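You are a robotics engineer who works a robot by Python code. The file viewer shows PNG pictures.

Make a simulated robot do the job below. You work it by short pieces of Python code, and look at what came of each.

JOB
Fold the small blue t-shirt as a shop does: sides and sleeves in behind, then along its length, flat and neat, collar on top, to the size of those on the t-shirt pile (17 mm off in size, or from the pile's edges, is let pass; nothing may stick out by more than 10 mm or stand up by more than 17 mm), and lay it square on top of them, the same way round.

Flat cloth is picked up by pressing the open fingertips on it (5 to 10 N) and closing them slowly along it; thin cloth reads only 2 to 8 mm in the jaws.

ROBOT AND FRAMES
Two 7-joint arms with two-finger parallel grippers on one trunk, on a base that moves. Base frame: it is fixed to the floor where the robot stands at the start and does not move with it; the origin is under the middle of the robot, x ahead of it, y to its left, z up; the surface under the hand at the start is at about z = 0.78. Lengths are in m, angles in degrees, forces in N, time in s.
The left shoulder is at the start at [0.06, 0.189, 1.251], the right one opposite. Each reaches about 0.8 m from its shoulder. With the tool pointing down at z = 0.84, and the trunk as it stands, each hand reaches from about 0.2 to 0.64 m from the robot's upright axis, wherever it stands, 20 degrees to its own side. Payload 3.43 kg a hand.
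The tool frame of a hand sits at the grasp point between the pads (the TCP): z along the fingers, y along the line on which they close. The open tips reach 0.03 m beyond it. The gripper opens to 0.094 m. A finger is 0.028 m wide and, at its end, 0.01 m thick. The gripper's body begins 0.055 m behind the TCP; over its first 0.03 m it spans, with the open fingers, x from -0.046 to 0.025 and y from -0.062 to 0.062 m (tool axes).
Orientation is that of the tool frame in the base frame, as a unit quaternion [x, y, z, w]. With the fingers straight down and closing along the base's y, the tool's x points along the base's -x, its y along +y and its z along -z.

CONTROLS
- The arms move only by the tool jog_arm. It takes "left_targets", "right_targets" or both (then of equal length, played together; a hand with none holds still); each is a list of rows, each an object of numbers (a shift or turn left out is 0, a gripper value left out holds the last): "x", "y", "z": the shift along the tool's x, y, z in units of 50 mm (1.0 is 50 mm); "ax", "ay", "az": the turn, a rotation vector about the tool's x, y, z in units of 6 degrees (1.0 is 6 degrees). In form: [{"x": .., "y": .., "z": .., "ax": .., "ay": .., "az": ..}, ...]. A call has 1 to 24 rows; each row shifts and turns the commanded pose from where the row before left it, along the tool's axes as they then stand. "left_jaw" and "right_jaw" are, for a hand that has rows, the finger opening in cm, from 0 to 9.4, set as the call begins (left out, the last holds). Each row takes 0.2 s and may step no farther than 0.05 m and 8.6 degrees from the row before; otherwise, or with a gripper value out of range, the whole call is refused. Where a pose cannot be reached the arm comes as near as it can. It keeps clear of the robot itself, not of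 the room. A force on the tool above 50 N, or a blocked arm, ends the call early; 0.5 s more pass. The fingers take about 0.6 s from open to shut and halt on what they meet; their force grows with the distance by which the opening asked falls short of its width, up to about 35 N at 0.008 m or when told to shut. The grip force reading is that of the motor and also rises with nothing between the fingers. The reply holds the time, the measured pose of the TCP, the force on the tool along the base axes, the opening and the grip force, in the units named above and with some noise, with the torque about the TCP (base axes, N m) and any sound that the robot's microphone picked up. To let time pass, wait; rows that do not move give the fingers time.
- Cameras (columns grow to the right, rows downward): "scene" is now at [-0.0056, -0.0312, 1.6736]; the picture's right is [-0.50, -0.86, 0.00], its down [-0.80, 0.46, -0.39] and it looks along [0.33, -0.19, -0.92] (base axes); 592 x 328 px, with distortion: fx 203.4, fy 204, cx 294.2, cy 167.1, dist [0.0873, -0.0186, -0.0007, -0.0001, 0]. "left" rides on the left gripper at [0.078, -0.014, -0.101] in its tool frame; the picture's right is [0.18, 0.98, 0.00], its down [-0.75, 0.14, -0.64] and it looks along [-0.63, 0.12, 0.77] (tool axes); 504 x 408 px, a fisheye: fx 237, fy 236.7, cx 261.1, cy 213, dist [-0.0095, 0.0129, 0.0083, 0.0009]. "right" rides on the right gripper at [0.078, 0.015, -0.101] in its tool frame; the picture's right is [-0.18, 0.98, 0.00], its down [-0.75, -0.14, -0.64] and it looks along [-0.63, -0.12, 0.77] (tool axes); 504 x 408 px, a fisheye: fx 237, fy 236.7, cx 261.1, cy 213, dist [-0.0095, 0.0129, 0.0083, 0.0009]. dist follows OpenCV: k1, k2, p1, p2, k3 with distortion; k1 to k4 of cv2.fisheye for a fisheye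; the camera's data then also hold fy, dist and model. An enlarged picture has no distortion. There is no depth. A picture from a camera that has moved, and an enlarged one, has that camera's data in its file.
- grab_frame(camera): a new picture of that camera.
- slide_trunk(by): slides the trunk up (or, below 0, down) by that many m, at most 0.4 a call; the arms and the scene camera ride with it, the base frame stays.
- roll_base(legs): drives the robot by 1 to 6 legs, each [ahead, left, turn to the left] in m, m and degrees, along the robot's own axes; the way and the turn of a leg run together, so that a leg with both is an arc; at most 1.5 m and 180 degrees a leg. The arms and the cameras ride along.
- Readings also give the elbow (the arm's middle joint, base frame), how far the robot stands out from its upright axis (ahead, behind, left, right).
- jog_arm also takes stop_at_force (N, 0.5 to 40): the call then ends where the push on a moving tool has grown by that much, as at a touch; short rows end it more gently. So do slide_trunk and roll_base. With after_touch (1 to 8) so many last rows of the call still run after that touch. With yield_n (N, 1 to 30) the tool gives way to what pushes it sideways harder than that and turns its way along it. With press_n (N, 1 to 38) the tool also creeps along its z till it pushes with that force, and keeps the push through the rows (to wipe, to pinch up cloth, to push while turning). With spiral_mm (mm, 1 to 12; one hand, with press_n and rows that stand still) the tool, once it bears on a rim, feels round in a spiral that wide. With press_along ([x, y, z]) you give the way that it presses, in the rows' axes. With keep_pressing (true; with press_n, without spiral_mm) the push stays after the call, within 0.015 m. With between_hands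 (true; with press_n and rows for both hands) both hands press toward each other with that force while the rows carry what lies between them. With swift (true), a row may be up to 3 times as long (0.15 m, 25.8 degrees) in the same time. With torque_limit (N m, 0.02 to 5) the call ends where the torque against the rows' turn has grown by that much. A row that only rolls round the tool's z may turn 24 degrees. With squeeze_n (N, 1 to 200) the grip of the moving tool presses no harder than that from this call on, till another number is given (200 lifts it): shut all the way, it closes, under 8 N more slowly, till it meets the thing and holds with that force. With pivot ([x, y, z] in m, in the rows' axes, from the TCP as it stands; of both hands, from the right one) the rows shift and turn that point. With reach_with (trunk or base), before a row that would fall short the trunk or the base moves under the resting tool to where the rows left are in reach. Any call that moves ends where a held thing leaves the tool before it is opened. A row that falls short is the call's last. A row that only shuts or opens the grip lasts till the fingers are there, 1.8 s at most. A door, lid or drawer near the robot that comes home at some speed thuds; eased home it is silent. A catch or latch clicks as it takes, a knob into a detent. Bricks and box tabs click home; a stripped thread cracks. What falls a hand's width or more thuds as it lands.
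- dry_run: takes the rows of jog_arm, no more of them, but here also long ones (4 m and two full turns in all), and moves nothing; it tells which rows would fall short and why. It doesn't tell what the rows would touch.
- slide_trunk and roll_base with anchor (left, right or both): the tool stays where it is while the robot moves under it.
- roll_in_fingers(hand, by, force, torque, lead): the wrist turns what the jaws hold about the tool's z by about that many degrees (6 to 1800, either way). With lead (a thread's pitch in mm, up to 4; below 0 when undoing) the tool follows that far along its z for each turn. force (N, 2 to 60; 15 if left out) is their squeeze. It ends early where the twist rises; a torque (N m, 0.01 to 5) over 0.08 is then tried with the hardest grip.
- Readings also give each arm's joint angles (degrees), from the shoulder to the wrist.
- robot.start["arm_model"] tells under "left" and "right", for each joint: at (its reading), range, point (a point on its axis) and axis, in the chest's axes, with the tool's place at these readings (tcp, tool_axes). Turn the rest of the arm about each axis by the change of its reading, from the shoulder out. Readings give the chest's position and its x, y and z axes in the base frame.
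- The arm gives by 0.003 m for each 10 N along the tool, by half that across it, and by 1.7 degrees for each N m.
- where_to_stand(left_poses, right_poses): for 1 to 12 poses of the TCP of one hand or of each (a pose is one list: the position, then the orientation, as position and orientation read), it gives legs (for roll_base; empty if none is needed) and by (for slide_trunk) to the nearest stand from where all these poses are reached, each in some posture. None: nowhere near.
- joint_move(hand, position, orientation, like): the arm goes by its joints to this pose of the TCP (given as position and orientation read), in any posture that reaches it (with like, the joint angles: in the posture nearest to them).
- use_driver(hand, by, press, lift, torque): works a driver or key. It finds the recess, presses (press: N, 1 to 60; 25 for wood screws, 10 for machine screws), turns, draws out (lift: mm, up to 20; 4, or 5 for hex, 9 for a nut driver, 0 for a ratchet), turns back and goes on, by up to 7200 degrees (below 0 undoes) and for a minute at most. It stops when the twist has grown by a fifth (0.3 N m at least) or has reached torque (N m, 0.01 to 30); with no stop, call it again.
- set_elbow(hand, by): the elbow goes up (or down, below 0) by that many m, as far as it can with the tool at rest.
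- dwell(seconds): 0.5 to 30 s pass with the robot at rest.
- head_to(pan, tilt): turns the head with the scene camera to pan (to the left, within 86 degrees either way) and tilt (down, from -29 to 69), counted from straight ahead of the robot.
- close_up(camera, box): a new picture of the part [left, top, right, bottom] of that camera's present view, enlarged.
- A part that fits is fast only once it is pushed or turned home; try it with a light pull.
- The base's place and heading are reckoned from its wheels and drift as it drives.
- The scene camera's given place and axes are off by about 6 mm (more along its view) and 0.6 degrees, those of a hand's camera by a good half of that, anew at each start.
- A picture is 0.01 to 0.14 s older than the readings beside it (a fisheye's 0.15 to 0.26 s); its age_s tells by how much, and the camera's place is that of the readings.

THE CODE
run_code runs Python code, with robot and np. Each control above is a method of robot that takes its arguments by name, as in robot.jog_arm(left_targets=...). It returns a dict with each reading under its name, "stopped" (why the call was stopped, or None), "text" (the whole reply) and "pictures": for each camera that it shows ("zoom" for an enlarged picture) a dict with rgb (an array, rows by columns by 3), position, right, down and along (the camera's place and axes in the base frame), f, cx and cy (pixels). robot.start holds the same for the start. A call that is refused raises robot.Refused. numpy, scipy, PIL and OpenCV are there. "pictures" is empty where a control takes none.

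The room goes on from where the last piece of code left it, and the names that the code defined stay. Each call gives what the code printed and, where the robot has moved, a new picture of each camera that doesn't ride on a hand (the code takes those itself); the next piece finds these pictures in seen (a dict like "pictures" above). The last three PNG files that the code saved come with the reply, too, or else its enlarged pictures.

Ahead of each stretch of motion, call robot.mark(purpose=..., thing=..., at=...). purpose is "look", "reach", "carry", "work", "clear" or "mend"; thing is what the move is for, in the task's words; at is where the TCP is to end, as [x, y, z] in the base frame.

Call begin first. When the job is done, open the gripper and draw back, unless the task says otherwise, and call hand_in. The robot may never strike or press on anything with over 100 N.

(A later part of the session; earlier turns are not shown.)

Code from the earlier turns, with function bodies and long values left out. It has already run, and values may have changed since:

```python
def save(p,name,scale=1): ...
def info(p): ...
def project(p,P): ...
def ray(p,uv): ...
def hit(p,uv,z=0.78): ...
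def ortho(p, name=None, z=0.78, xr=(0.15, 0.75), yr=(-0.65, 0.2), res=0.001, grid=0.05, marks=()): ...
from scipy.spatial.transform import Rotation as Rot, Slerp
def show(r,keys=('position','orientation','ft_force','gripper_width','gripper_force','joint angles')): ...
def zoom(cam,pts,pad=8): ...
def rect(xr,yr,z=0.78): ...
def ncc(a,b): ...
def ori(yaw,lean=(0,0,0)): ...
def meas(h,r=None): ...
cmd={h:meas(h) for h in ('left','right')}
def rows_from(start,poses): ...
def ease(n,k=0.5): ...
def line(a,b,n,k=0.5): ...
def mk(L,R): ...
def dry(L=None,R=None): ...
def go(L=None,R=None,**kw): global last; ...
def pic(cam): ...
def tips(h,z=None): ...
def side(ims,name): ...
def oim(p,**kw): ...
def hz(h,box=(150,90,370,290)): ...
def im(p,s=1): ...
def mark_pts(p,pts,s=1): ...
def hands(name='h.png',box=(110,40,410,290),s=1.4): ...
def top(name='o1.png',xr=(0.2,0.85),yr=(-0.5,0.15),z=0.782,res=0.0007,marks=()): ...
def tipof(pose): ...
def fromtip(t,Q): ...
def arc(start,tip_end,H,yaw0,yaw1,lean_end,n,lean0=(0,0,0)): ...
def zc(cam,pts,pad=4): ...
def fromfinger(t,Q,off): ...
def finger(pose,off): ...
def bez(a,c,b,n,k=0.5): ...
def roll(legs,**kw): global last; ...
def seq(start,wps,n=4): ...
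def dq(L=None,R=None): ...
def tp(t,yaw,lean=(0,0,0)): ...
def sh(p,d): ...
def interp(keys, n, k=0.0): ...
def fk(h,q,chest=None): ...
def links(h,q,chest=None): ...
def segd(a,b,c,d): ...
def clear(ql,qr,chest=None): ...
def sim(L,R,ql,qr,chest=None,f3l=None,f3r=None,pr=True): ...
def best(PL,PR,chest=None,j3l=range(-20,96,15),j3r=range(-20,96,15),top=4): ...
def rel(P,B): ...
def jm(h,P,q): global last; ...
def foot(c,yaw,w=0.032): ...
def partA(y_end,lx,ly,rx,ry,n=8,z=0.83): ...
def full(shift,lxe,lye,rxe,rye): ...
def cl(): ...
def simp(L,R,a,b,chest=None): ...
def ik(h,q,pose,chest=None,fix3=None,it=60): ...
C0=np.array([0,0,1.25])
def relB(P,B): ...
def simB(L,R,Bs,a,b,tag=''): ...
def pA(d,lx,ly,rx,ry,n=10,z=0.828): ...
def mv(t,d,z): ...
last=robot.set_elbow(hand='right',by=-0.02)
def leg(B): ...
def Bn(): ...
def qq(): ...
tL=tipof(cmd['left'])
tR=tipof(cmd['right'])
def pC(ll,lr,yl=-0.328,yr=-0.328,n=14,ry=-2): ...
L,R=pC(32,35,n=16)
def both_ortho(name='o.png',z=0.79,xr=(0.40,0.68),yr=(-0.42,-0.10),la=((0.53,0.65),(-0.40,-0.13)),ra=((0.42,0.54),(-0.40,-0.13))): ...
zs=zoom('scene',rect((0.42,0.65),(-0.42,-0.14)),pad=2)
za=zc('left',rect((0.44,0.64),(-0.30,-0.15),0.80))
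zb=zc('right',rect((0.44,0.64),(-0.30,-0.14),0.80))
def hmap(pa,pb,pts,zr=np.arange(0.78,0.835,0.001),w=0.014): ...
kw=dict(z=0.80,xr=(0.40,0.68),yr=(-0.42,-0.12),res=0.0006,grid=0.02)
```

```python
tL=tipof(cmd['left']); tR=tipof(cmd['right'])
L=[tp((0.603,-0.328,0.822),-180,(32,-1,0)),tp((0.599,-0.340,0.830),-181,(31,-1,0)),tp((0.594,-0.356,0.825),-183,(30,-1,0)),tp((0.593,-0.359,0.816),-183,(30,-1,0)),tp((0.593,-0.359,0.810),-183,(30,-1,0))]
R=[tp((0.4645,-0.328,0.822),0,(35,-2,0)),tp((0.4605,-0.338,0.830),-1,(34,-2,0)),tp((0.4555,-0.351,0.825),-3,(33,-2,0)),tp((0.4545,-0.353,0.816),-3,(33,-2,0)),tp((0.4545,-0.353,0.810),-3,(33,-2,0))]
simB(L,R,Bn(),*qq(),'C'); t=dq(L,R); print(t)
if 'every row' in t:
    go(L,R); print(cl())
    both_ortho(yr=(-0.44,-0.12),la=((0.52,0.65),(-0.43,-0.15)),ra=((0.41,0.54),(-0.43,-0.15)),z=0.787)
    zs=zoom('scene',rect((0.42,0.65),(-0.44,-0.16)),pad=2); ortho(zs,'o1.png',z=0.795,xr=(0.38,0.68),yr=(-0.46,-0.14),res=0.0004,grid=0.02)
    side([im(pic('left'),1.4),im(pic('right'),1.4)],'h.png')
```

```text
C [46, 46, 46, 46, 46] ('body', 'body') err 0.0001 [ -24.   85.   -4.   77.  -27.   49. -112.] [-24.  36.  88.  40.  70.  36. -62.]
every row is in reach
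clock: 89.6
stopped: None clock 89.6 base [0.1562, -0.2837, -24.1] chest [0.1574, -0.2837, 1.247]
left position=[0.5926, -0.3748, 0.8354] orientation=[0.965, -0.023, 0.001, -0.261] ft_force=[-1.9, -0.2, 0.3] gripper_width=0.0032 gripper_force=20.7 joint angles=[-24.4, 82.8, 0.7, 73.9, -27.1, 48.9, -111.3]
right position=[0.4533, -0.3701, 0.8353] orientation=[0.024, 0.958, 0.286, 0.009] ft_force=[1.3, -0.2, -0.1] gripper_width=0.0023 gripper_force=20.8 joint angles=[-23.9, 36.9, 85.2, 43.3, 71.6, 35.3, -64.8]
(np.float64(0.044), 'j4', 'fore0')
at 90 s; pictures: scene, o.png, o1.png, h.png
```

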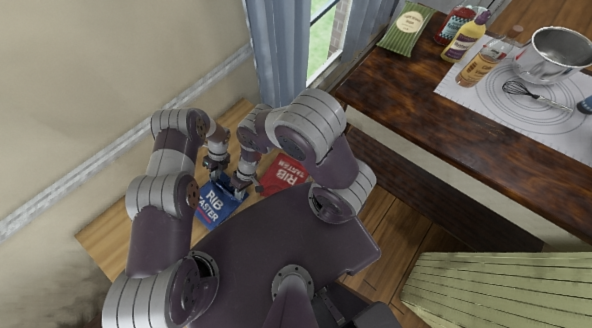

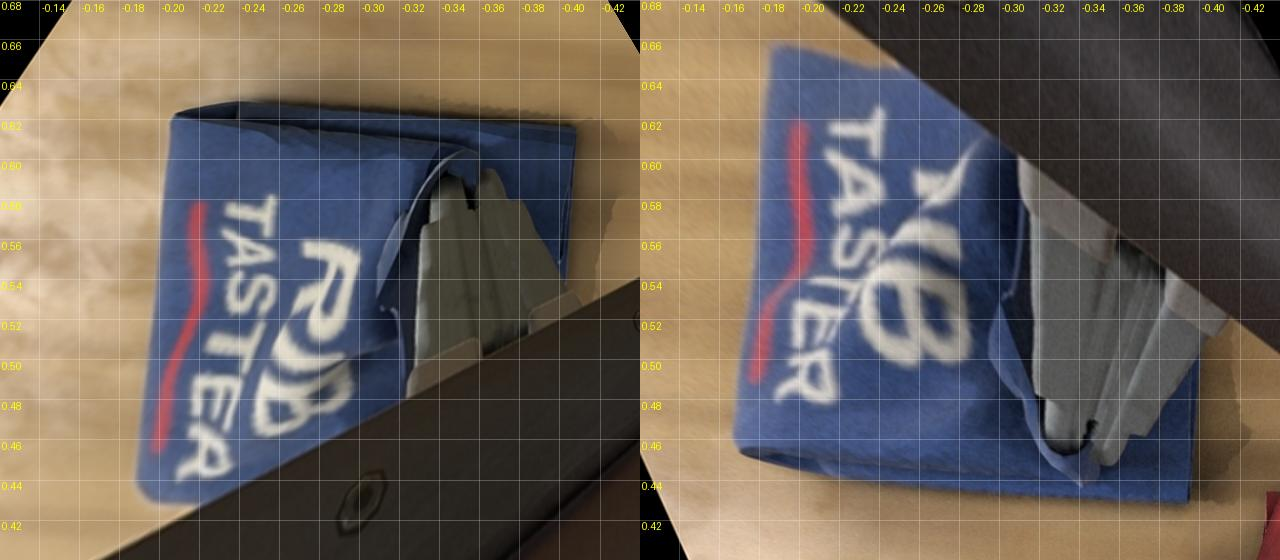

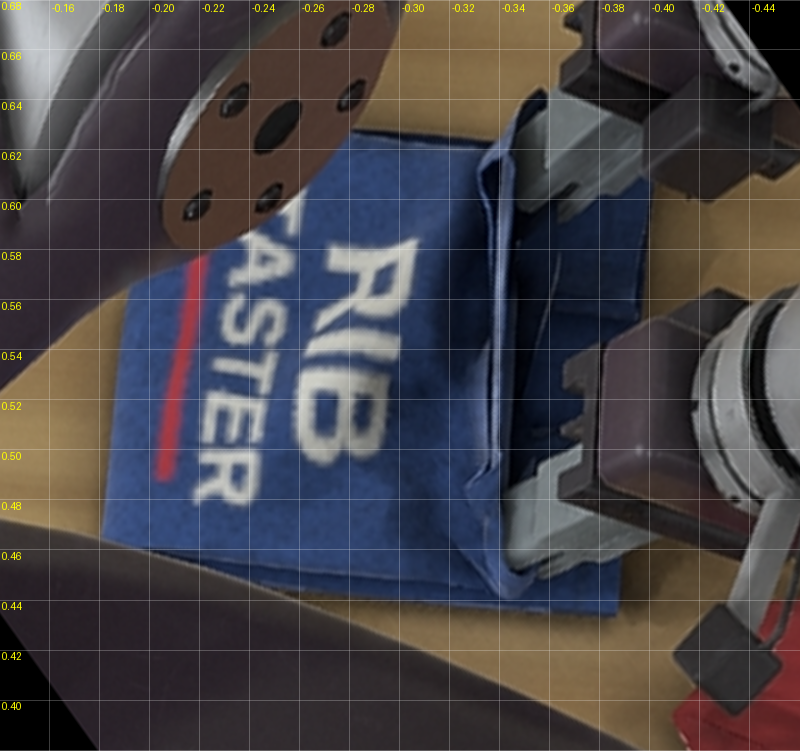

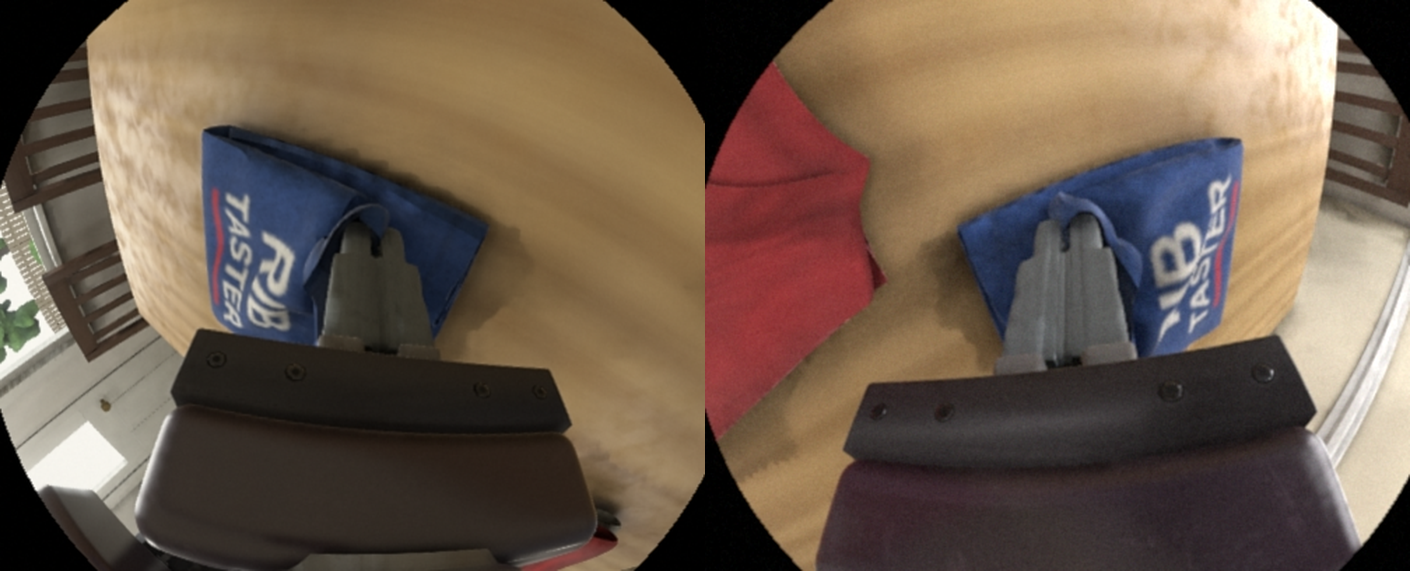

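```python
L=[tp((0.593,-0.359,0.811),-183,(30,-1,0)),tp((0.593,-0.362,0.813),-183,(30,-1,0)),tp((0.5925,-0.371,0.817),-183,(29,-1,0)),tp((0.592,-0.383,0.821),-183,(27,-1,0)),tp((0.591,-0.394,0.825),-183,(24,-1,0)),tp((0.591,-0.399,0.828),-183,(22,-1,0))]
R=[tp((0.4555,-0.353,0.811),-3,(33,-2,0)),tp((0.4555,-0.356,0.813),-3,(33,-2,0)),tp((0.4555,-0.365,0.817),-3,(31,-2,0)),tp((0.455,-0.377,0.821),-3,(28,-2,0)),tp((0.455,-0.388,0.825),-3,(25,-2,0)),tp((0.455,-0.393,0.828),-3,(23,-2,0))]
simB(L,R,Bn(),*qq(),'out'); t=dq(L,R); print(t)
if 'every row' in t:
    robot.mark(purpose='clear',thing='shoulders of the blue t-shirt',at=[0.591,-0.41,0.856])
    go(L,R,left_jaw=1.5,right_jaw=1.5,squeeze_n=200); print(cl())
    zs=zoom('scene',rect((0.42,0.65),(-0.44,-0.16)),pad=2); ortho(zs,'o1.png',z=0.795,xr=(0.38,0.68),yr=(-0.46,-0.14),res=0.0004,grid=0.02)
    side([im(hz('left',(100,70,330,260)),1.4),im(hz('right',(200,70,430,260)),1.4)],'h0.png')
```

```text
out [44, 44, 41, 38, 37, 37] ('j4', 'fore0') err 0.0001 [ -26.   78.    0.   77.  -22.   43. -115.] [-23.  29.  83.  54.  62.  26. -57.]
every row is in reach
clock: 91.6
stopped: None clock 91.6 base [0.1562, -0.2837, -24.1] chest [0.1572, -0.2838, 1.247]
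left position=[0.5903, -0.4104, 0.8555] orientation=[0.981, -0.027, 0.006, -0.191] ft_force=[-0.2, -0.2, 0.1] gripper_width=0.0151 gripper_force=0.1 joint angles=[-25.5, 77.4, 1.1, 77.5, -22.6, 42.5, -114.1]
right position=[0.454, -0.4057, 0.8555] orientation=[0.024, 0.979, 0.203, 0.012] ft_force=[-0.4, -0.3, 0.4] gripper_width=0.0154 gripper_force=0.0 joint angles=[-23.1, 28.3, 83.0, 53.9, 62.1, 26.6, -57.5]
(np.float64(0.039), 'j4', 'fore0')
at 92 s; pictures: scene, o1.png, h0.png
```

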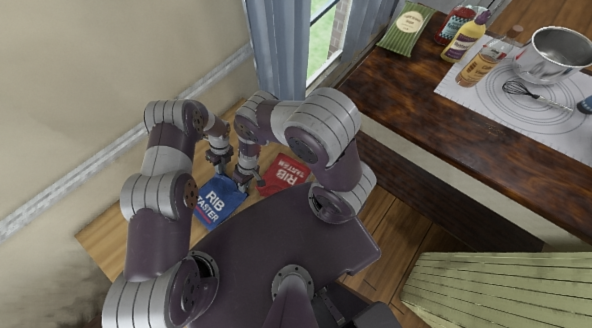

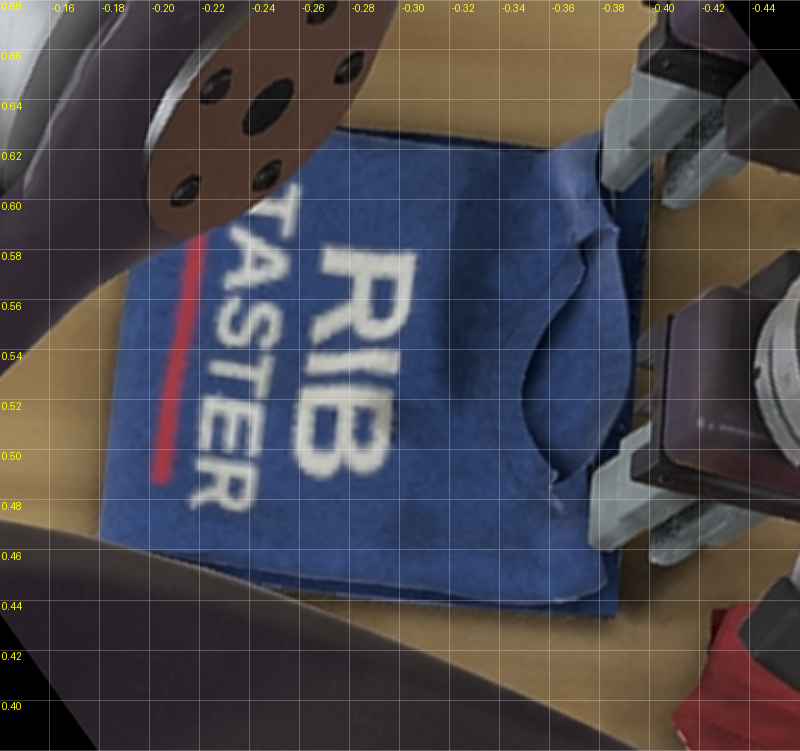

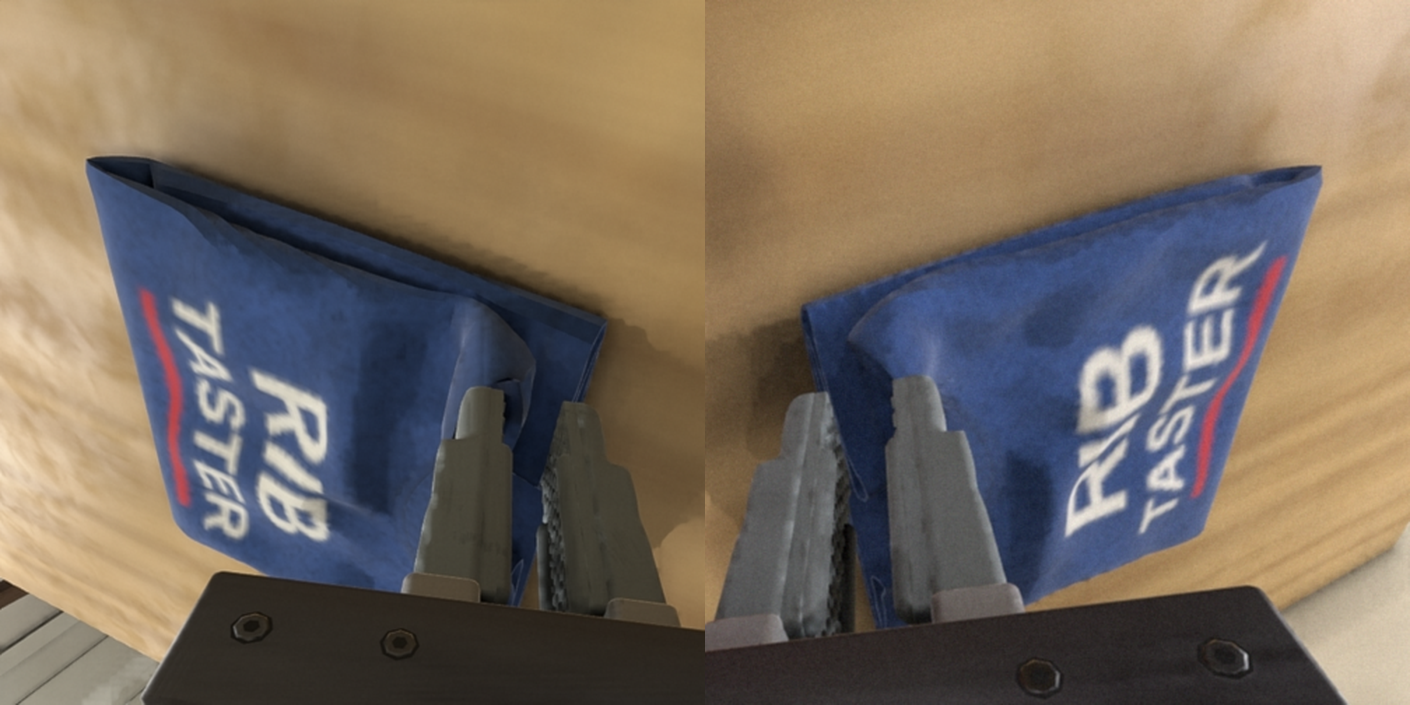

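```python
zc2=zoom('scene',rect((0.46,0.62),(-0.40,-0.33),0.8),pad=3); save(zc2,'s.png',2)
side([im(hz('left',(200,120,300,230)),1.4),im(hz('right',(220,120,320,230)),1.4)],'h0.png')
za=zc('left',rect((0.44,0.64),(-0.33,-0.17),0.80)); zb=zc('right',rect((0.44,0.64),(-0.33,-0.17),0.80))
kw=dict(z=0.80,xr=(0.40,0.68),yr=(-0.42,-0.14),res=0.0006,grid=0.02)
side([oim(zs,**kw),oim(za,**kw),oim(zb,**kw)],'o.png')
```

```text
at 92 s; pictures: s.png, h0.png, o.png
```

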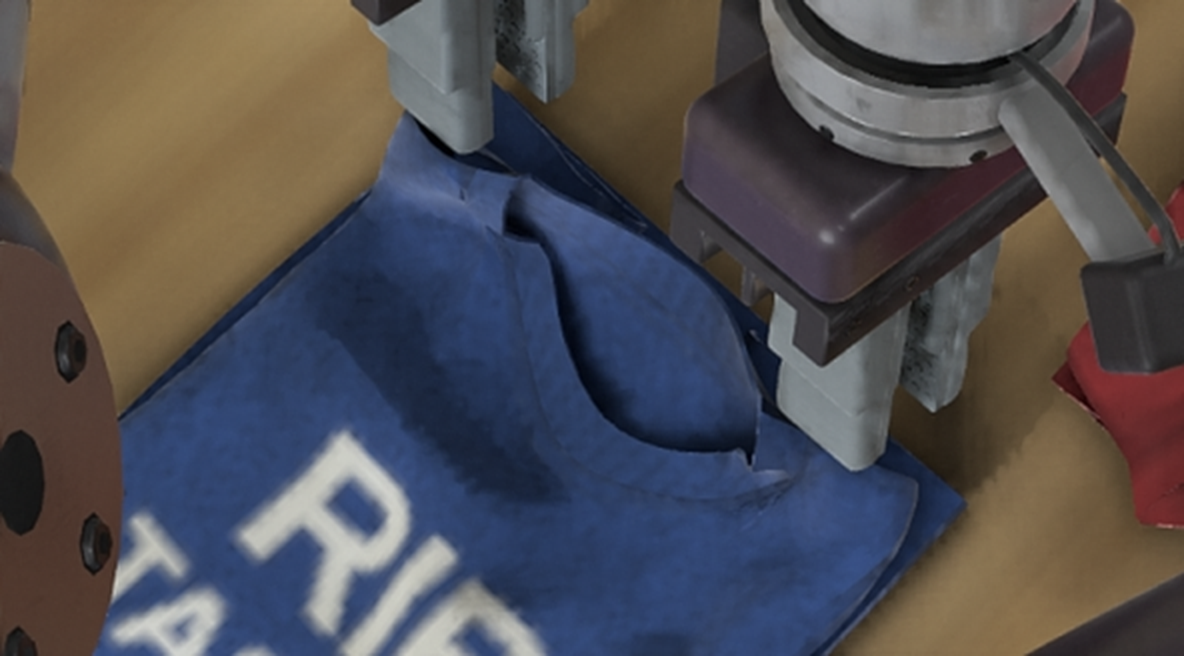

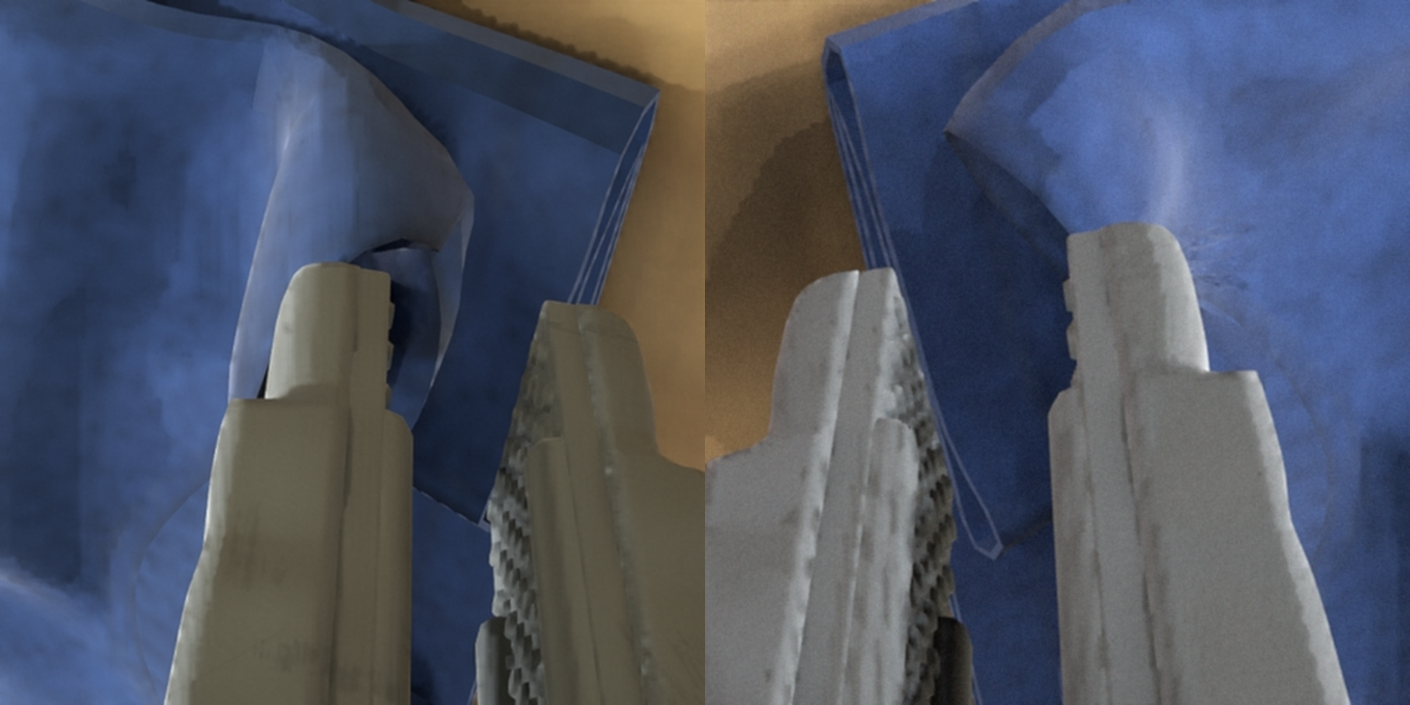

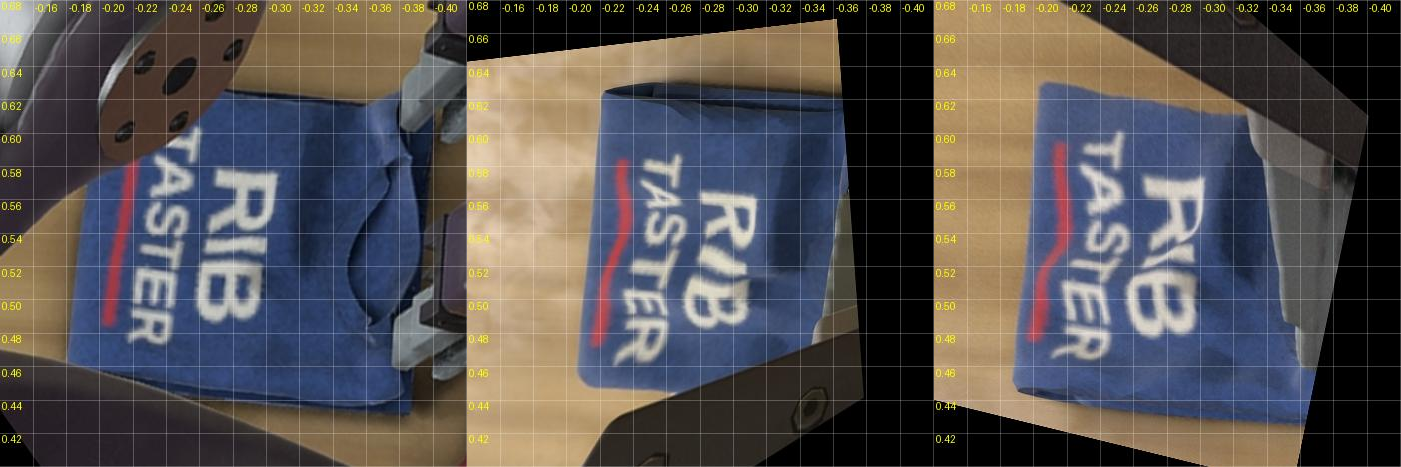

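```python
L=[tp((0.591,-0.406,0.831),-183,(19,-1,0)),tp((0.591,-0.414,0.838),-183,(14,-1,0)),tp((0.591,-0.415,0.848),-183,(9,-1,0)),tp((0.591,-0.409,0.856),-183,(6,-1,0))]
R=[tp((0.456,-0.398,0.832),-3,(20,-2,0)),tp((0.459,-0.403,0.839),-3,(15,-3,0)),tp((0.462,-0.404,0.848),-3,(10,-4,0)),tp((0.464,-0.400,0.856),-3,(7,-4,0))]
simB(L,R,Bn(),*qq(),'out'); t=dq(L,R); print(t)
if 'every row' in t:
    go(L,R); print(cl())
    zc2=zoom('scene',rect((0.44,0.63),(-0.41,-0.31),0.8),pad=3); save(zc2,'s.png',2)
    side([im(hz('left',(130,90,300,250)),1.4),im(hz('right',(220,90,390,250)),1.4)],'h0.png')
```

```text
out [34, 32, 30, 26] ('j4', 'fore0') err 0.0001 [ -21.   65.    5.   92.  -13.   22. -126.] [-33.  28.  64.  77.  47.   9. -34.]
every row is in reach
clock: 93.3
stopped: None clock 93.3 base [0.1562, -0.2837, -24.1] chest [0.1573, -0.2834, 1.247]
left position=[0.5899, -0.4123, 0.8861] orientation=[0.998, -0.027, 0.008, -0.053] ft_force=[-0.3, -0.3, -0.1] gripper_width=0.0151 gripper_force=0.2 joint angles=[-20.8, 64.6, 5.1, 92.5, -13.9, 21.8, -124.9]
right position=[0.4618, -0.404, 0.8858] orientation=[0.027, 0.997, 0.064, 0.032] ft_force=[-0.1, -0.2, 0.0] gripper_width=0.0154 gripper_force=0.0 joint angles=[-33.5, 27.6, 64.3, 76.9, 46.7, 8.8, -33.9]
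(np.float64(0.027), 'j4', 'fore0')
at 93 s; pictures: scene, s.png, h0.png
```

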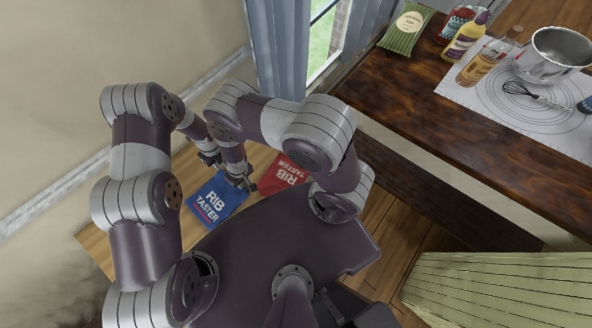

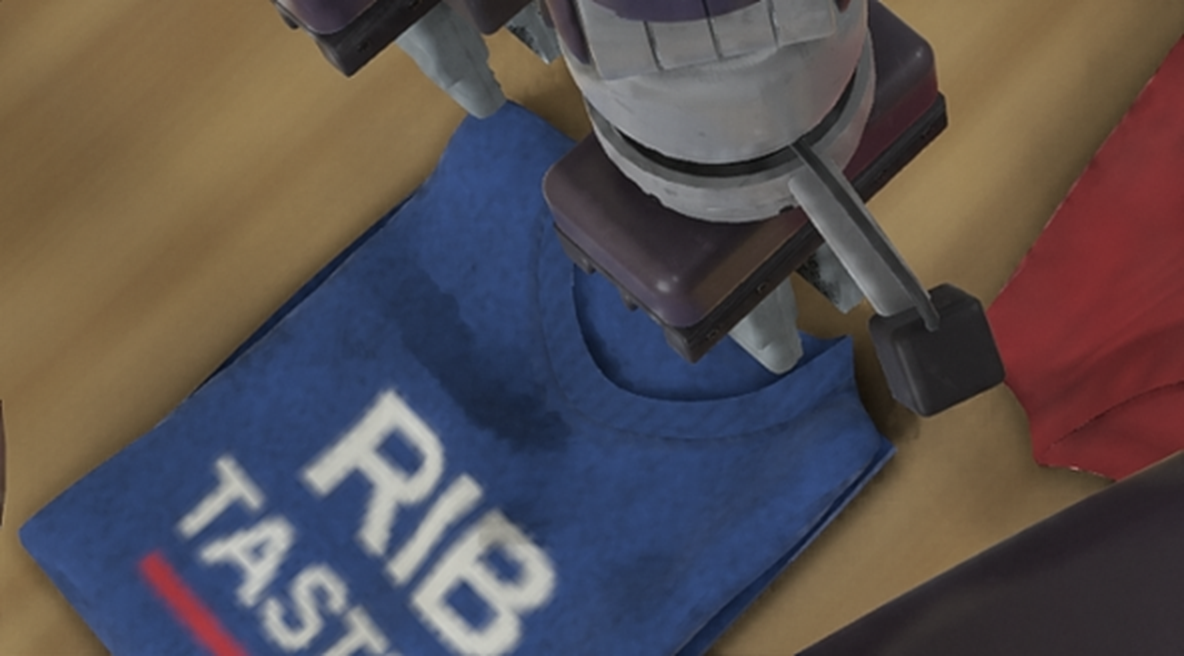

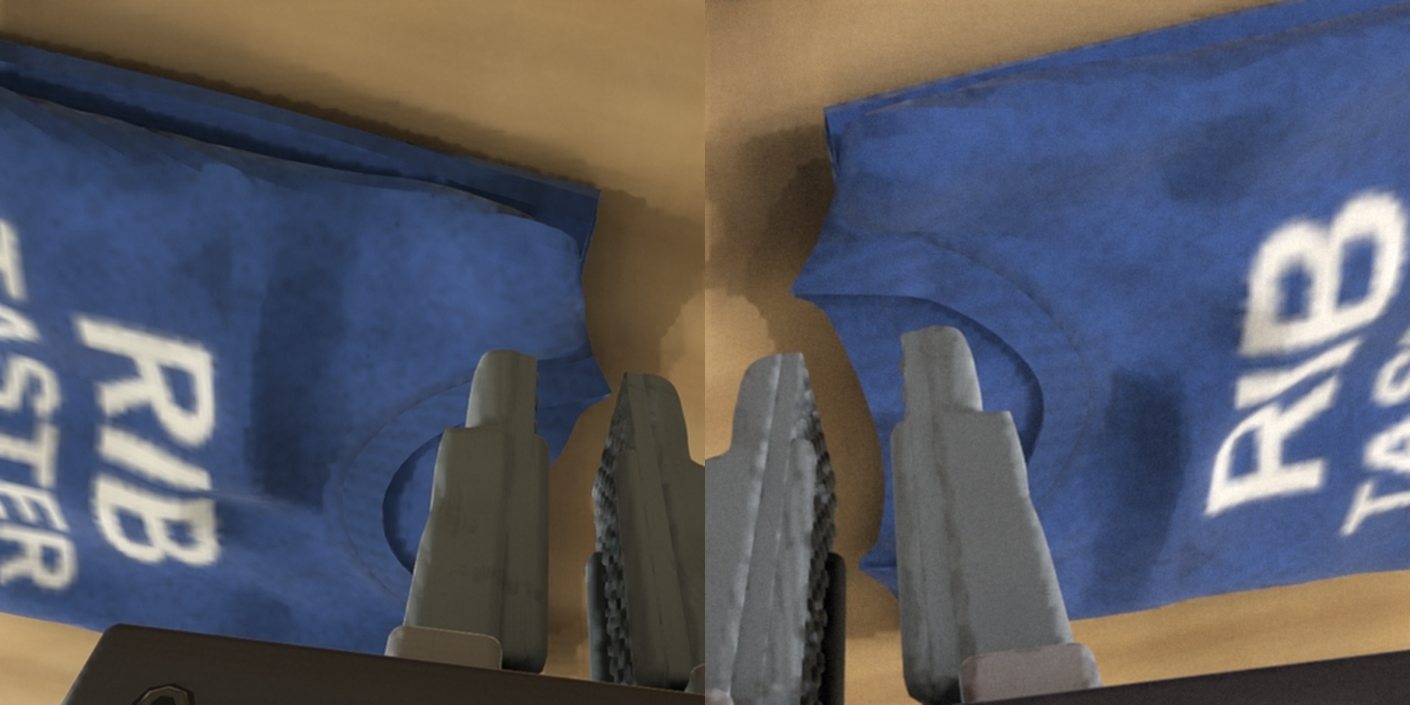

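```python
zs=zoom('scene',rect((0.26,0.65),(-0.66,-0.16),0.8),pad=2); ortho(zs,'o1.png',z=0.80,xr=(0.22,0.68),yr=(-0.68,-0.14),res=0.0005,grid=0.02)
za1=zc('left',rect((0.44,0.64),(-0.42,-0.17),0.80)); zb1=zc('right',rect((0.42,0.64),(-0.42,-0.17),0.80))
kw=dict(z=0.798,xr=(0.40,0.68),yr=(-0.44,-0.14),res=0.0005,grid=0.02)
side([oim(za1,**kw),oim(zb1,**kw)],'o.png')
```

```text
at 93 s; pictures: o1.png, o.png
```

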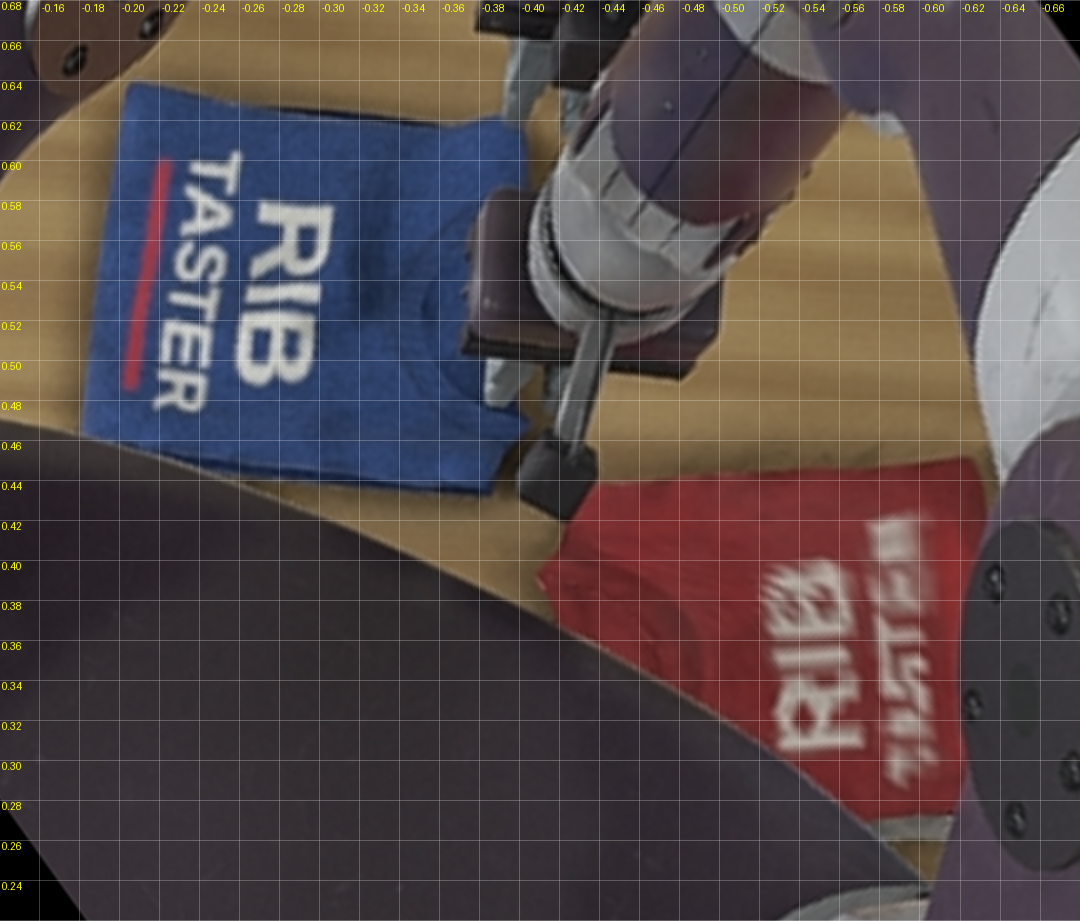

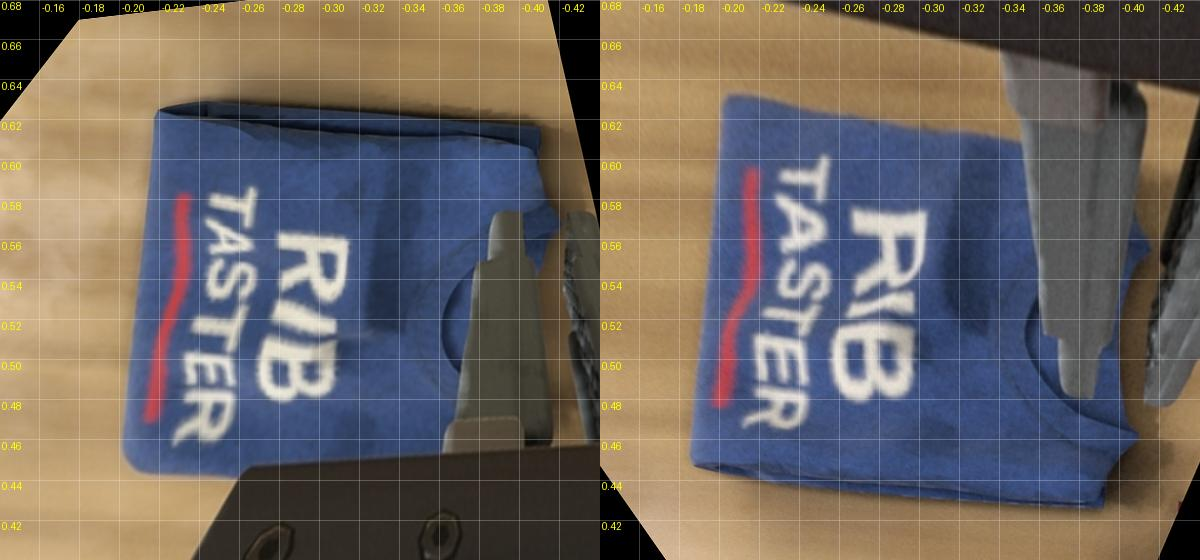

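```python
import io,contextlib
def simq(L,R,Bs,a,b):
    if np.ndim(Bs)==1: Bs=[Bs]*len(L)
    cm=9;es=0
    for x,y,B in zip(L,R,Bs):
        a,e1=ik('left',a,relB(x,B),C0); b,e2=ik('right',b,relB(y,B),C0); cm=min(cm,float(clear(a,b,C0)[0])); es=max(es,e1,e2)
    return a,b,cm,round(float(es),4)
a0,b0=qq(); Bc=Bn(); print(Bc)
for yl in (-187,-178,-170):
  for ly in (0,4):
    pL=tp((0.600,-0.222,0.787),yl,(-5,ly,0)); pR=tp((0.474,-0.195,0.787),-7,(-5,-3,0))
    L=line(cmd['left'],sh(pL,(0,0,0.045)),8)+line(sh(pL,(0,0,0.045)),pL,2); R=line(cmd['right'],sh(pR,(0,0,0.045)),8)+line(sh(pR,(0,0,0.045)),pR,2)
    simB(L,R,Bc,a0,b0,str((yl,ly)))
```

```text
[  0.1573  -0.2834 -24.1      1.247 ]
(-187, 0) [24, 21, 2, -24, -38, -45, -44, -40, -33, -25] ('j3', 'fore0') err 0.0032 [  12.   80.   -9.  116.  -31.   -9. -144.] [ -67.   87.  -12.   85.  164.  -22. -115.]
(-187, 4) [24, 22, 3, -23, -24, -31, -27, -21, -19, -19] ('j4', 'fore0') err 0.0271 [   8.   34.   95.   26.    3.   28. -172.] [ -67.   87.  -12.   85.  164.  -22. -115.]
(-178, 0) [24, 21, 2, -24, -32, -11, -19, -13, -11, -10] ('j3', 'j4') err 0.0098 [  10.   32.   95.   32.    9.   21. -172.] [ -67.   87.  -12.   85.  164.  -22. -115.]
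(-178, 4) [24, 22, 3, -23, -32, -12, -22, -17, -15, -15] ('j3', 'j4') err 0.0098 [  11.   35.   95.   25.    9.   29. -172.] [ -67.   87.  -12.   85.  164.  -22. -115.]
(-170, 0) [24, 21, 2, -24, -33, -20, -4, 3, 1, -1] ('j3', 'j4') err 0.0032 [  12.   32.   92.   37.   15.   19. -172.] [ -67.   87.  -12.   85.  164.  -22. -115.]
(-170, 4) [24, 22, 3, -23, -33, -25, -10, 1, 4, 7] ('j3', 'j4') err 0.0032 [  13.   36.   85.   40.   15.   23. -172.] [ -67.   87.  -12.   85.  164.  -22. -115.]
at 93 s; pictures: none, as the robot has not moved
```

```python
def ride(P,Ba,Bb):
    Rz=Rot.from_euler('z',Bb[2]-Ba[2],degrees=True)
    return (Rz.apply(P[0]-np.array([Ba[0],Ba[1],Ba[3]]))+np.array([Bb[0],Bb[1],Bb[3]]),Rz*P[1])
res=[]
for bx in (0.0,0.04,0.08):
  for by in (-0.14,-0.18,-0.22):
    for hd in (-24,-15,-5):
        B=np.array([bx,by,hd,Bc[3]])
        pL=tp((0.600,-0.222,0.787),-183,(-5,0,0)); pR=tp((0.474,-0.195,0.787),-7,(-5,-3,0))
        sL_,sR_=ride(cmd['left'],Bc,B),ride(cmd['right'],Bc,B)
        L=line(sL_,sh(pL,(0,0,0.045)),6)+[pL]; R=line(sR_,sh(pR,(0,0,0.045)),6)+[pR]
        a,b,cm,es=simq(L,R,B,a0,b0)
        if es<0.002: print(B[:3],cm,float(clear(a,b,C0)[0]),a.round(0),b.round(0))
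```

```text
[  0.    -0.14 -24.  ] 0.0 0.004 [  -0.   93.   -6.   54.    8.   37. -165.] [-42.  92.  -4.  54.  -9.  37.  33.]
[  0.    -0.14 -15.  ] -0.017 -0.011 [ -10.  107.  -12.   32.    6.   51. -162.] [-35.  86.  -2.  66. -12.  29.  37.]
[  0.    -0.18 -24.  ] 0.005 0.024 [   4.   90.   -4.   60.    9.   33. -170.] [-47.  96.  -7.  48.  -9.  42.  36.]
[  0.    -0.18 -15.  ] -0.02 -0.02 [  -6.   98.   -8.   46.    7.   43. -167.] [-39.  89.  -4.  62. -11.  33.  40.]
[  0.    -0.22 -24.  ] -0.007 0.002 [   8.   73.   50.   10.    7.   46. -172.] [-50. 104. -12.  37.  -7.  50.  38.]
[  0.    -0.22 -15.  ] -0.011 -0.011 [  -2.   88.    7.   44.    7.   40. -172.] [-43.  94.  -7.  54.  -9.  39.  42.]
[  0.04  -0.14 -24.  ] -0.002 0.005 [  -2.   85.   -1.   68.   10.   26. -166.] [-44.  86.  -4.  71. -13.  26.  38.]
[  0.04  -0.14 -15.  ] -0.027 -0.027 [ -12.   92.   -5.   56.    8.   35. -163.] [-36.  82.  -2.  80. -17.  20.  44.]
[ 0.04 -0.14 -5.  ] -0.028 -0.028 [ -22.  105.  -11.   34.    6.   50. -160.] [-28.  87. -17.  97. -26.  13.  55.]
[  0.04  -0.18 -24.  ] 0.003 0.008 [   2.   81.    4.   70.   12.   23. -172.] [-48.  89.  -6.  67. -11.  30.  41.]
[  0.04  -0.18 -15.  ] -0.019 -0.019 [  -8.   88.   -3.   63.    9.   30. -168.] [-41.  85.  -5.  76. -14.  24.  46.]
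[ 0.04 -0.18 -5.  ] -0.036 -0.034 [ -18.   97.   -8.   47.    7.   41. -165.] [-33.  83.  -7.  88. -20.  17.  54.]
[  0.04  -0.22 -24.  ] -0.016 -0.015 [   7.   61.   64.   16.    8.   38. -172.] [-52.  93.  -9.  60. -10.  36.  43.]
[  0.04  -0.22 -15.  ] -0.02 -0.02 [  -3.   72.   31.   42.    9.   33. -172.] [-45.  89.  -8.  71. -12.  29.  48.]
[ 0.04 -0.22 -5.  ] -0.042 -0.042 [ -14.   93.   -6.   55.    8.   37. -171.] [-37.  84.  -6.  81. -16.  22.  54.]
[  0.08  -0.14 -24.  ] -0.006 0.001 [  -4.   79.    3.   78.   14.   18. -168.] [-46.  84.  -7.  86. -19.  18.  47.]
[  0.08  -0.14 -15.  ] -0.029 -0.029 [ -14.   84.   -1.   69.   10.   25. -163.] [-38.  86. -15.  98. -28.  12.  58.]
[ 0.08 -0.14 -5.  ] -0.039 -0.039 [ -24.   92.   -5.   57.    8.   34. -160.] [-30.  83. -13. 105. 125.  -7. -93.]
[  0.08  -0.18 -24.  ] -0.005 0.007 [   0.   64.   34.   61.   14.   20. -172.] [-50.  87. -10.  82. -16.  22.  48.]
[  0.08  -0.18 -15.  ] -0.017 -0.014 [ -10.   81.    2.   74.   13.   21. -170.] [-43.  87. -14.  92. -21.  16.  56.]
[ 0.08 -0.18 -5.  ] -0.05 -0.05 [ -20.   88.   -3.   64.    9.   30. -166.] [ -35.   84.  -13.  101.  145.  -10. -109.]
[  0.08  -0.22 -24.  ] -0.022 -0.022 [   5.   51.   73.   23.    9.   32. -172.] [-55.  89. -11.  76. -13.  27.  49.]
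[  0.08  -0.22 -15.  ] -0.026 -0.026 [  -5.   61.   47.   42.   10.   28. -172.] [-48.  88. -14.  86. -16.  21.  55.]
[ 0.08 -0.22 -5.  ] -0.042 -0.042 [ -15.   83.    3.   66.   11.   26. -172.] [-40.  86. -15.  96. -23.  15.  65.]
at 93 s; pictures: none, as the robot has not moved
```

```python
a0,b0=qq(); Bc=Bn()
cen=np.array([0.532,-0.300,0]); h0=np.array([0.538,-0.262,0.787])
cen1=np.array([0.525,-0.280,0])
def spin(n,z=0.787,tot=-171):
    out=[]
    for s in ease(n,0.6):
        p=cen+(cen1-cen)*min(1,s*1.5)+Rot.from_euler('z',tot*s,degrees=True).apply(h0-cen); p[2]=z
        out.append(tp(p,86+tot*s))
    return out
waitL=tp((0.62,-0.10,0.87),-150,(5,0,0))
hovR=tp(h0+[0,0,0.04],86)
L=line(cmd['left'],waitL,14); R=[cmd['right']]*2+bez(cmd['right'],(0.47,-0.30,0.89),hovR,12)
a,b=simB(L,R,Bc,a0,b0,'to spin')
S=spin(24); a,b=simB([waitL]*25,[tp(h0,86)]+S,Bc,a,b,'spin')
a_s,b_s=a,b
# lift from a good posture
pL=tp((0.597,-0.378,0.787),-175,(5,0,0)); pR=tp((0.470,-0.378,0.787),5,(5,-3,0))
for j3 in (65,80):
    a,_=ik('left',a0,relB(pL,Bc),C0); b,_=ik('right',b0,relB(pR,Bc),C0,j3); print(a.round(0),b.round(0),clear(a,b,C0))
    for dy,z in ((0.18,1.04),(0.10,1.04),(0.0,1.04)):
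        uL=tp((0.597-0.087*dy,-0.378+dy,z),-175,(6,2,0)); uR=tp((0.470-0.087*dy,-0.378+dy,z),5,(6,-3,0))
        simB(line(pL,uL,10),line(pR,uR,10),Bc,a,b,'lift %.2f'%dy)
```

```text
to spin [34, 41, 43, 45, 47, 47, 46, 44, 44, 44, 47, 50, 55, 59] ('j4', 'fore0') err 0.0001 [  26.   47.   26.  103.  -51.    7. -102.] [-52.  62.  29.  60.   0.  29. -58.]
spin [73, 72, 70, 69, 68, 67, 66, 67, 68, 71, 73, 74, 77, 81, 86, 92, 99, 106, 108, 107, 107, 106, 104, 102, 100] ('body', 'wrist') err 0.0001 [  26.   47.   26.  103.  -51.    7. -102.] [-46.  64.  34.  62.   0.  21. 107.]
[ -16.   75.    7.   86.  -14.   16. -121.] [-38.  43.  65.  61.  32.   8. -23.] (np.float64(0.032), 'j4', 'fore0')
lift 0.18 [32, 28, 25, 25, 21, 14, 12, 9, 4, 0] ('j3', 'fore') err 0.0001 [   8.   27.    3.  128.  -12.   26. -148.] [-64.  24.  26.  92.   5.  31.  30.]
lift 0.10 [34, 34, 34, 38, 40, 41, 41, 42, 42, 42] ('j3', 'j4') err 0.0 [  -5.   31.    2.  120.   -8.   32. -139.] [-53.  15.  34.  98.   8.  28.  17.]
lift 0.00 [33, 33, 33, 34, 36, 40, 41, 42, 42, 42] ('j4', 'fore0') err 0.0 [ -16.   40.   -2.  105.   -5.   42. -131.] [-37.   6.  42.  99.  11.  28.  -1.]
[ -16.   75.    7.   86.  -14.   16. -121.] [-38.  38.  80.  45.  18.  14.  -9.] (np.float64(0.039), 'body', 'body')
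lift 0.18 [39, 39, 39, 40, 37, 32, 29, 22, 15, 9] ('j3', 'fore') err 0.0 [   8.   27.    3.  128.  -12.   26. -148.] [-64.   7.  61.  65.   4.  41.  32.]
lift 0.10 [39, 39, 39, 40, 40, 41, 41, 42, 42, 42] ('body', 'body') err 0.0 [  -5.   31.    2.  120.   -8.   32. -139.] [-53.  -3.  67.  72.   6.  38.  19.]
lift 0.00 [39, 39, 39, 40, 40, 41, 41, 42, 42, 42] ('body', 'body') err 0.0 [ -16.   40.   -2.  105.   -5.   42. -131.] [-37. -11.  72.  77.   8.  38.   2.]
at 93 s; pictures: none, as the robot has not moved
```

```python
cen=np.array([0.528,-0.300,0]); h0=np.array([0.531,-0.260,0.787]); cen1=np.array([0.523,-0.278,0])
waitL=tp((0.625,-0.115,0.865),-158,(6,0,0))
hovR=tp((h0[0],h0[1],0.812),86)
L=line(cmd['left'],waitL,12,0.6)+[waitL]*4; R=[cmd['right']]*2+bez(cmd['right'],(0.48,-0.29,0.895),hovR,14,0.5)
simB(L,R,Bn(),*qq(),'to spin'); t=dq(L,R); print(t)
if 'every row' in t:
    robot.mark(purpose='reach',thing='folded blue t-shirt, to turn it round',at=[0.531,-0.26,0.818])
    go(L,R,right_jaw=9.4,left_jaw=3.6); print(cl())
    zb=zc('right',rect((0.42,0.64),(-0.42,-0.17),0.80))
    side([oim(zb,z=0.798,xr=(0.40,0.68),yr=(-0.44,-0.14),res=0.0005,grid=0.02,marks=foot(h0,86,0.094)),im(pic('left'),1.3)],'o.png')
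```

```text
to spin [34, 42, 44, 48, 54, 61, 60, 60, 61, 62, 63, 64, 62, 61, 55, 50] ('j4', 'fore0') err 0.0001 [  23.   49.   25.  102.  -52.    8. -105.] [-53.  64.  29.  59.   0.  27. -57.]
every row is in reach
clock: 97.7
stopped: None clock 97.7 base [0.1562, -0.2837, -24.1] chest [0.1579, -0.2817, 1.2473]
left position=[0.6255, -0.1179, 0.8949] orientation=[0.98, 0.191, 0.01, -0.051] ft_force=[-0.1, 0.0, 0.2] gripper_width=0.036 gripper_force=0.0 joint angles=[23.5, 47.7, 25.5, 102.2, -52.4, 7.6, -104.9]
right position=[0.5304, -0.2598, 0.8429] orientation=[-0.682, 0.731, -0.001, -0.002] ft_force=[-0.3, -0.1, -0.1] gripper_width=0.0937 gripper_force=0.0 joint angles=[-53.3, 64.6, 27.5, 61.3, -0.2, 26.7, -56.9]
(np.float64(0.051), 'body', 'body')
at 98 s; pictures: scene, o.png
```

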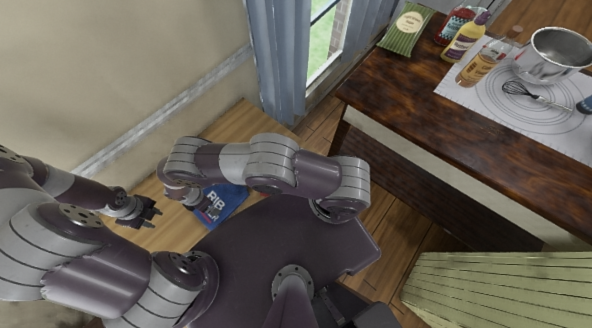

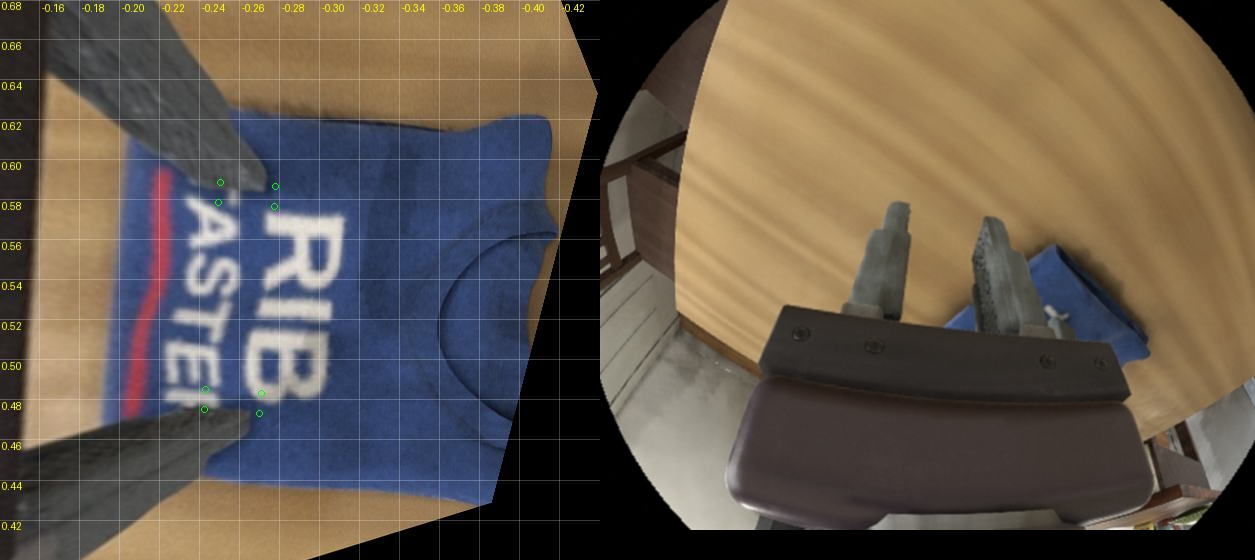

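```python
tq0=np.array(last['right_ft_torque']); f0=np.array(last['right_ft_force'])
go(None,line(cmd['right'],tp((0.531,-0.260,0.794),86),3))
go(None,[cmd['right']]*6,press_n=5.5)
print(tq0,last['right_ft_torque'],f0,last['right_ft_force'])
side([im(pic('right'),1.4),im(hz('left',(290,140,450,300)),1.13)],'h.png')
```

```text
clock: 98.6
stopped: None clock 98.6 base [0.1562, -0.2837, -24.1] chest [0.158, -0.2817, 1.2473]
left position=[0.6256, -0.1179, 0.8949] orientation=[0.98, 0.191, 0.01, -0.051] ft_force=[-0.4, 0.0, 0.1] gripper_width=0.036 gripper_force=0.0 joint angles=[23.5, 47.7, 25.6, 102.2, -52.4, 7.6, -104.9]
right position=[0.5303, -0.26, 0.8245] orientation=[-0.682, 0.731, -0.001, -0.002] ft_force=[-0.1, -0.5, 0.4] gripper_width=0.0937 gripper_force=0.1 joint angles=[-53.3, 68.2, 26.9, 58.7, -0.3, 26.3, -56.9]
clock: 100.0
stopped: None clock 100.0 base [0.1562, -0.2837, -24.1] chest [0.1576, -0.2817, 1.2473]
left position=[0.6253, -0.1179, 0.8949] orientation=[0.98, 0.191, 0.01, -0.051] ft_force=[-0.4, 0.0, 0.2] gripper_width=0.036 gripper_force=0.1 joint angles=[23.5, 47.7, 25.5, 102.1, -52.4, 7.6, -104.9]
right position=[0.5309, -0.2603, 0.8185] orientation=[-0.682, 0.731, -0.001, -0.001] ft_force=[-1.0, -0.1, 3.4] gripper_width=0.0937 gripper_force=0.2 joint angles=[-53.2, 69.4, 26.7, 57.7, -0.4, 26.1, -56.8]
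[ 0.02 -0.05  0.  ] [0.01, -0.1, -0.02] [-0.3 -0.1 -0.1] [-1.0, -0.1, 3.4]
at 100 s; pictures: scene, h.png
```

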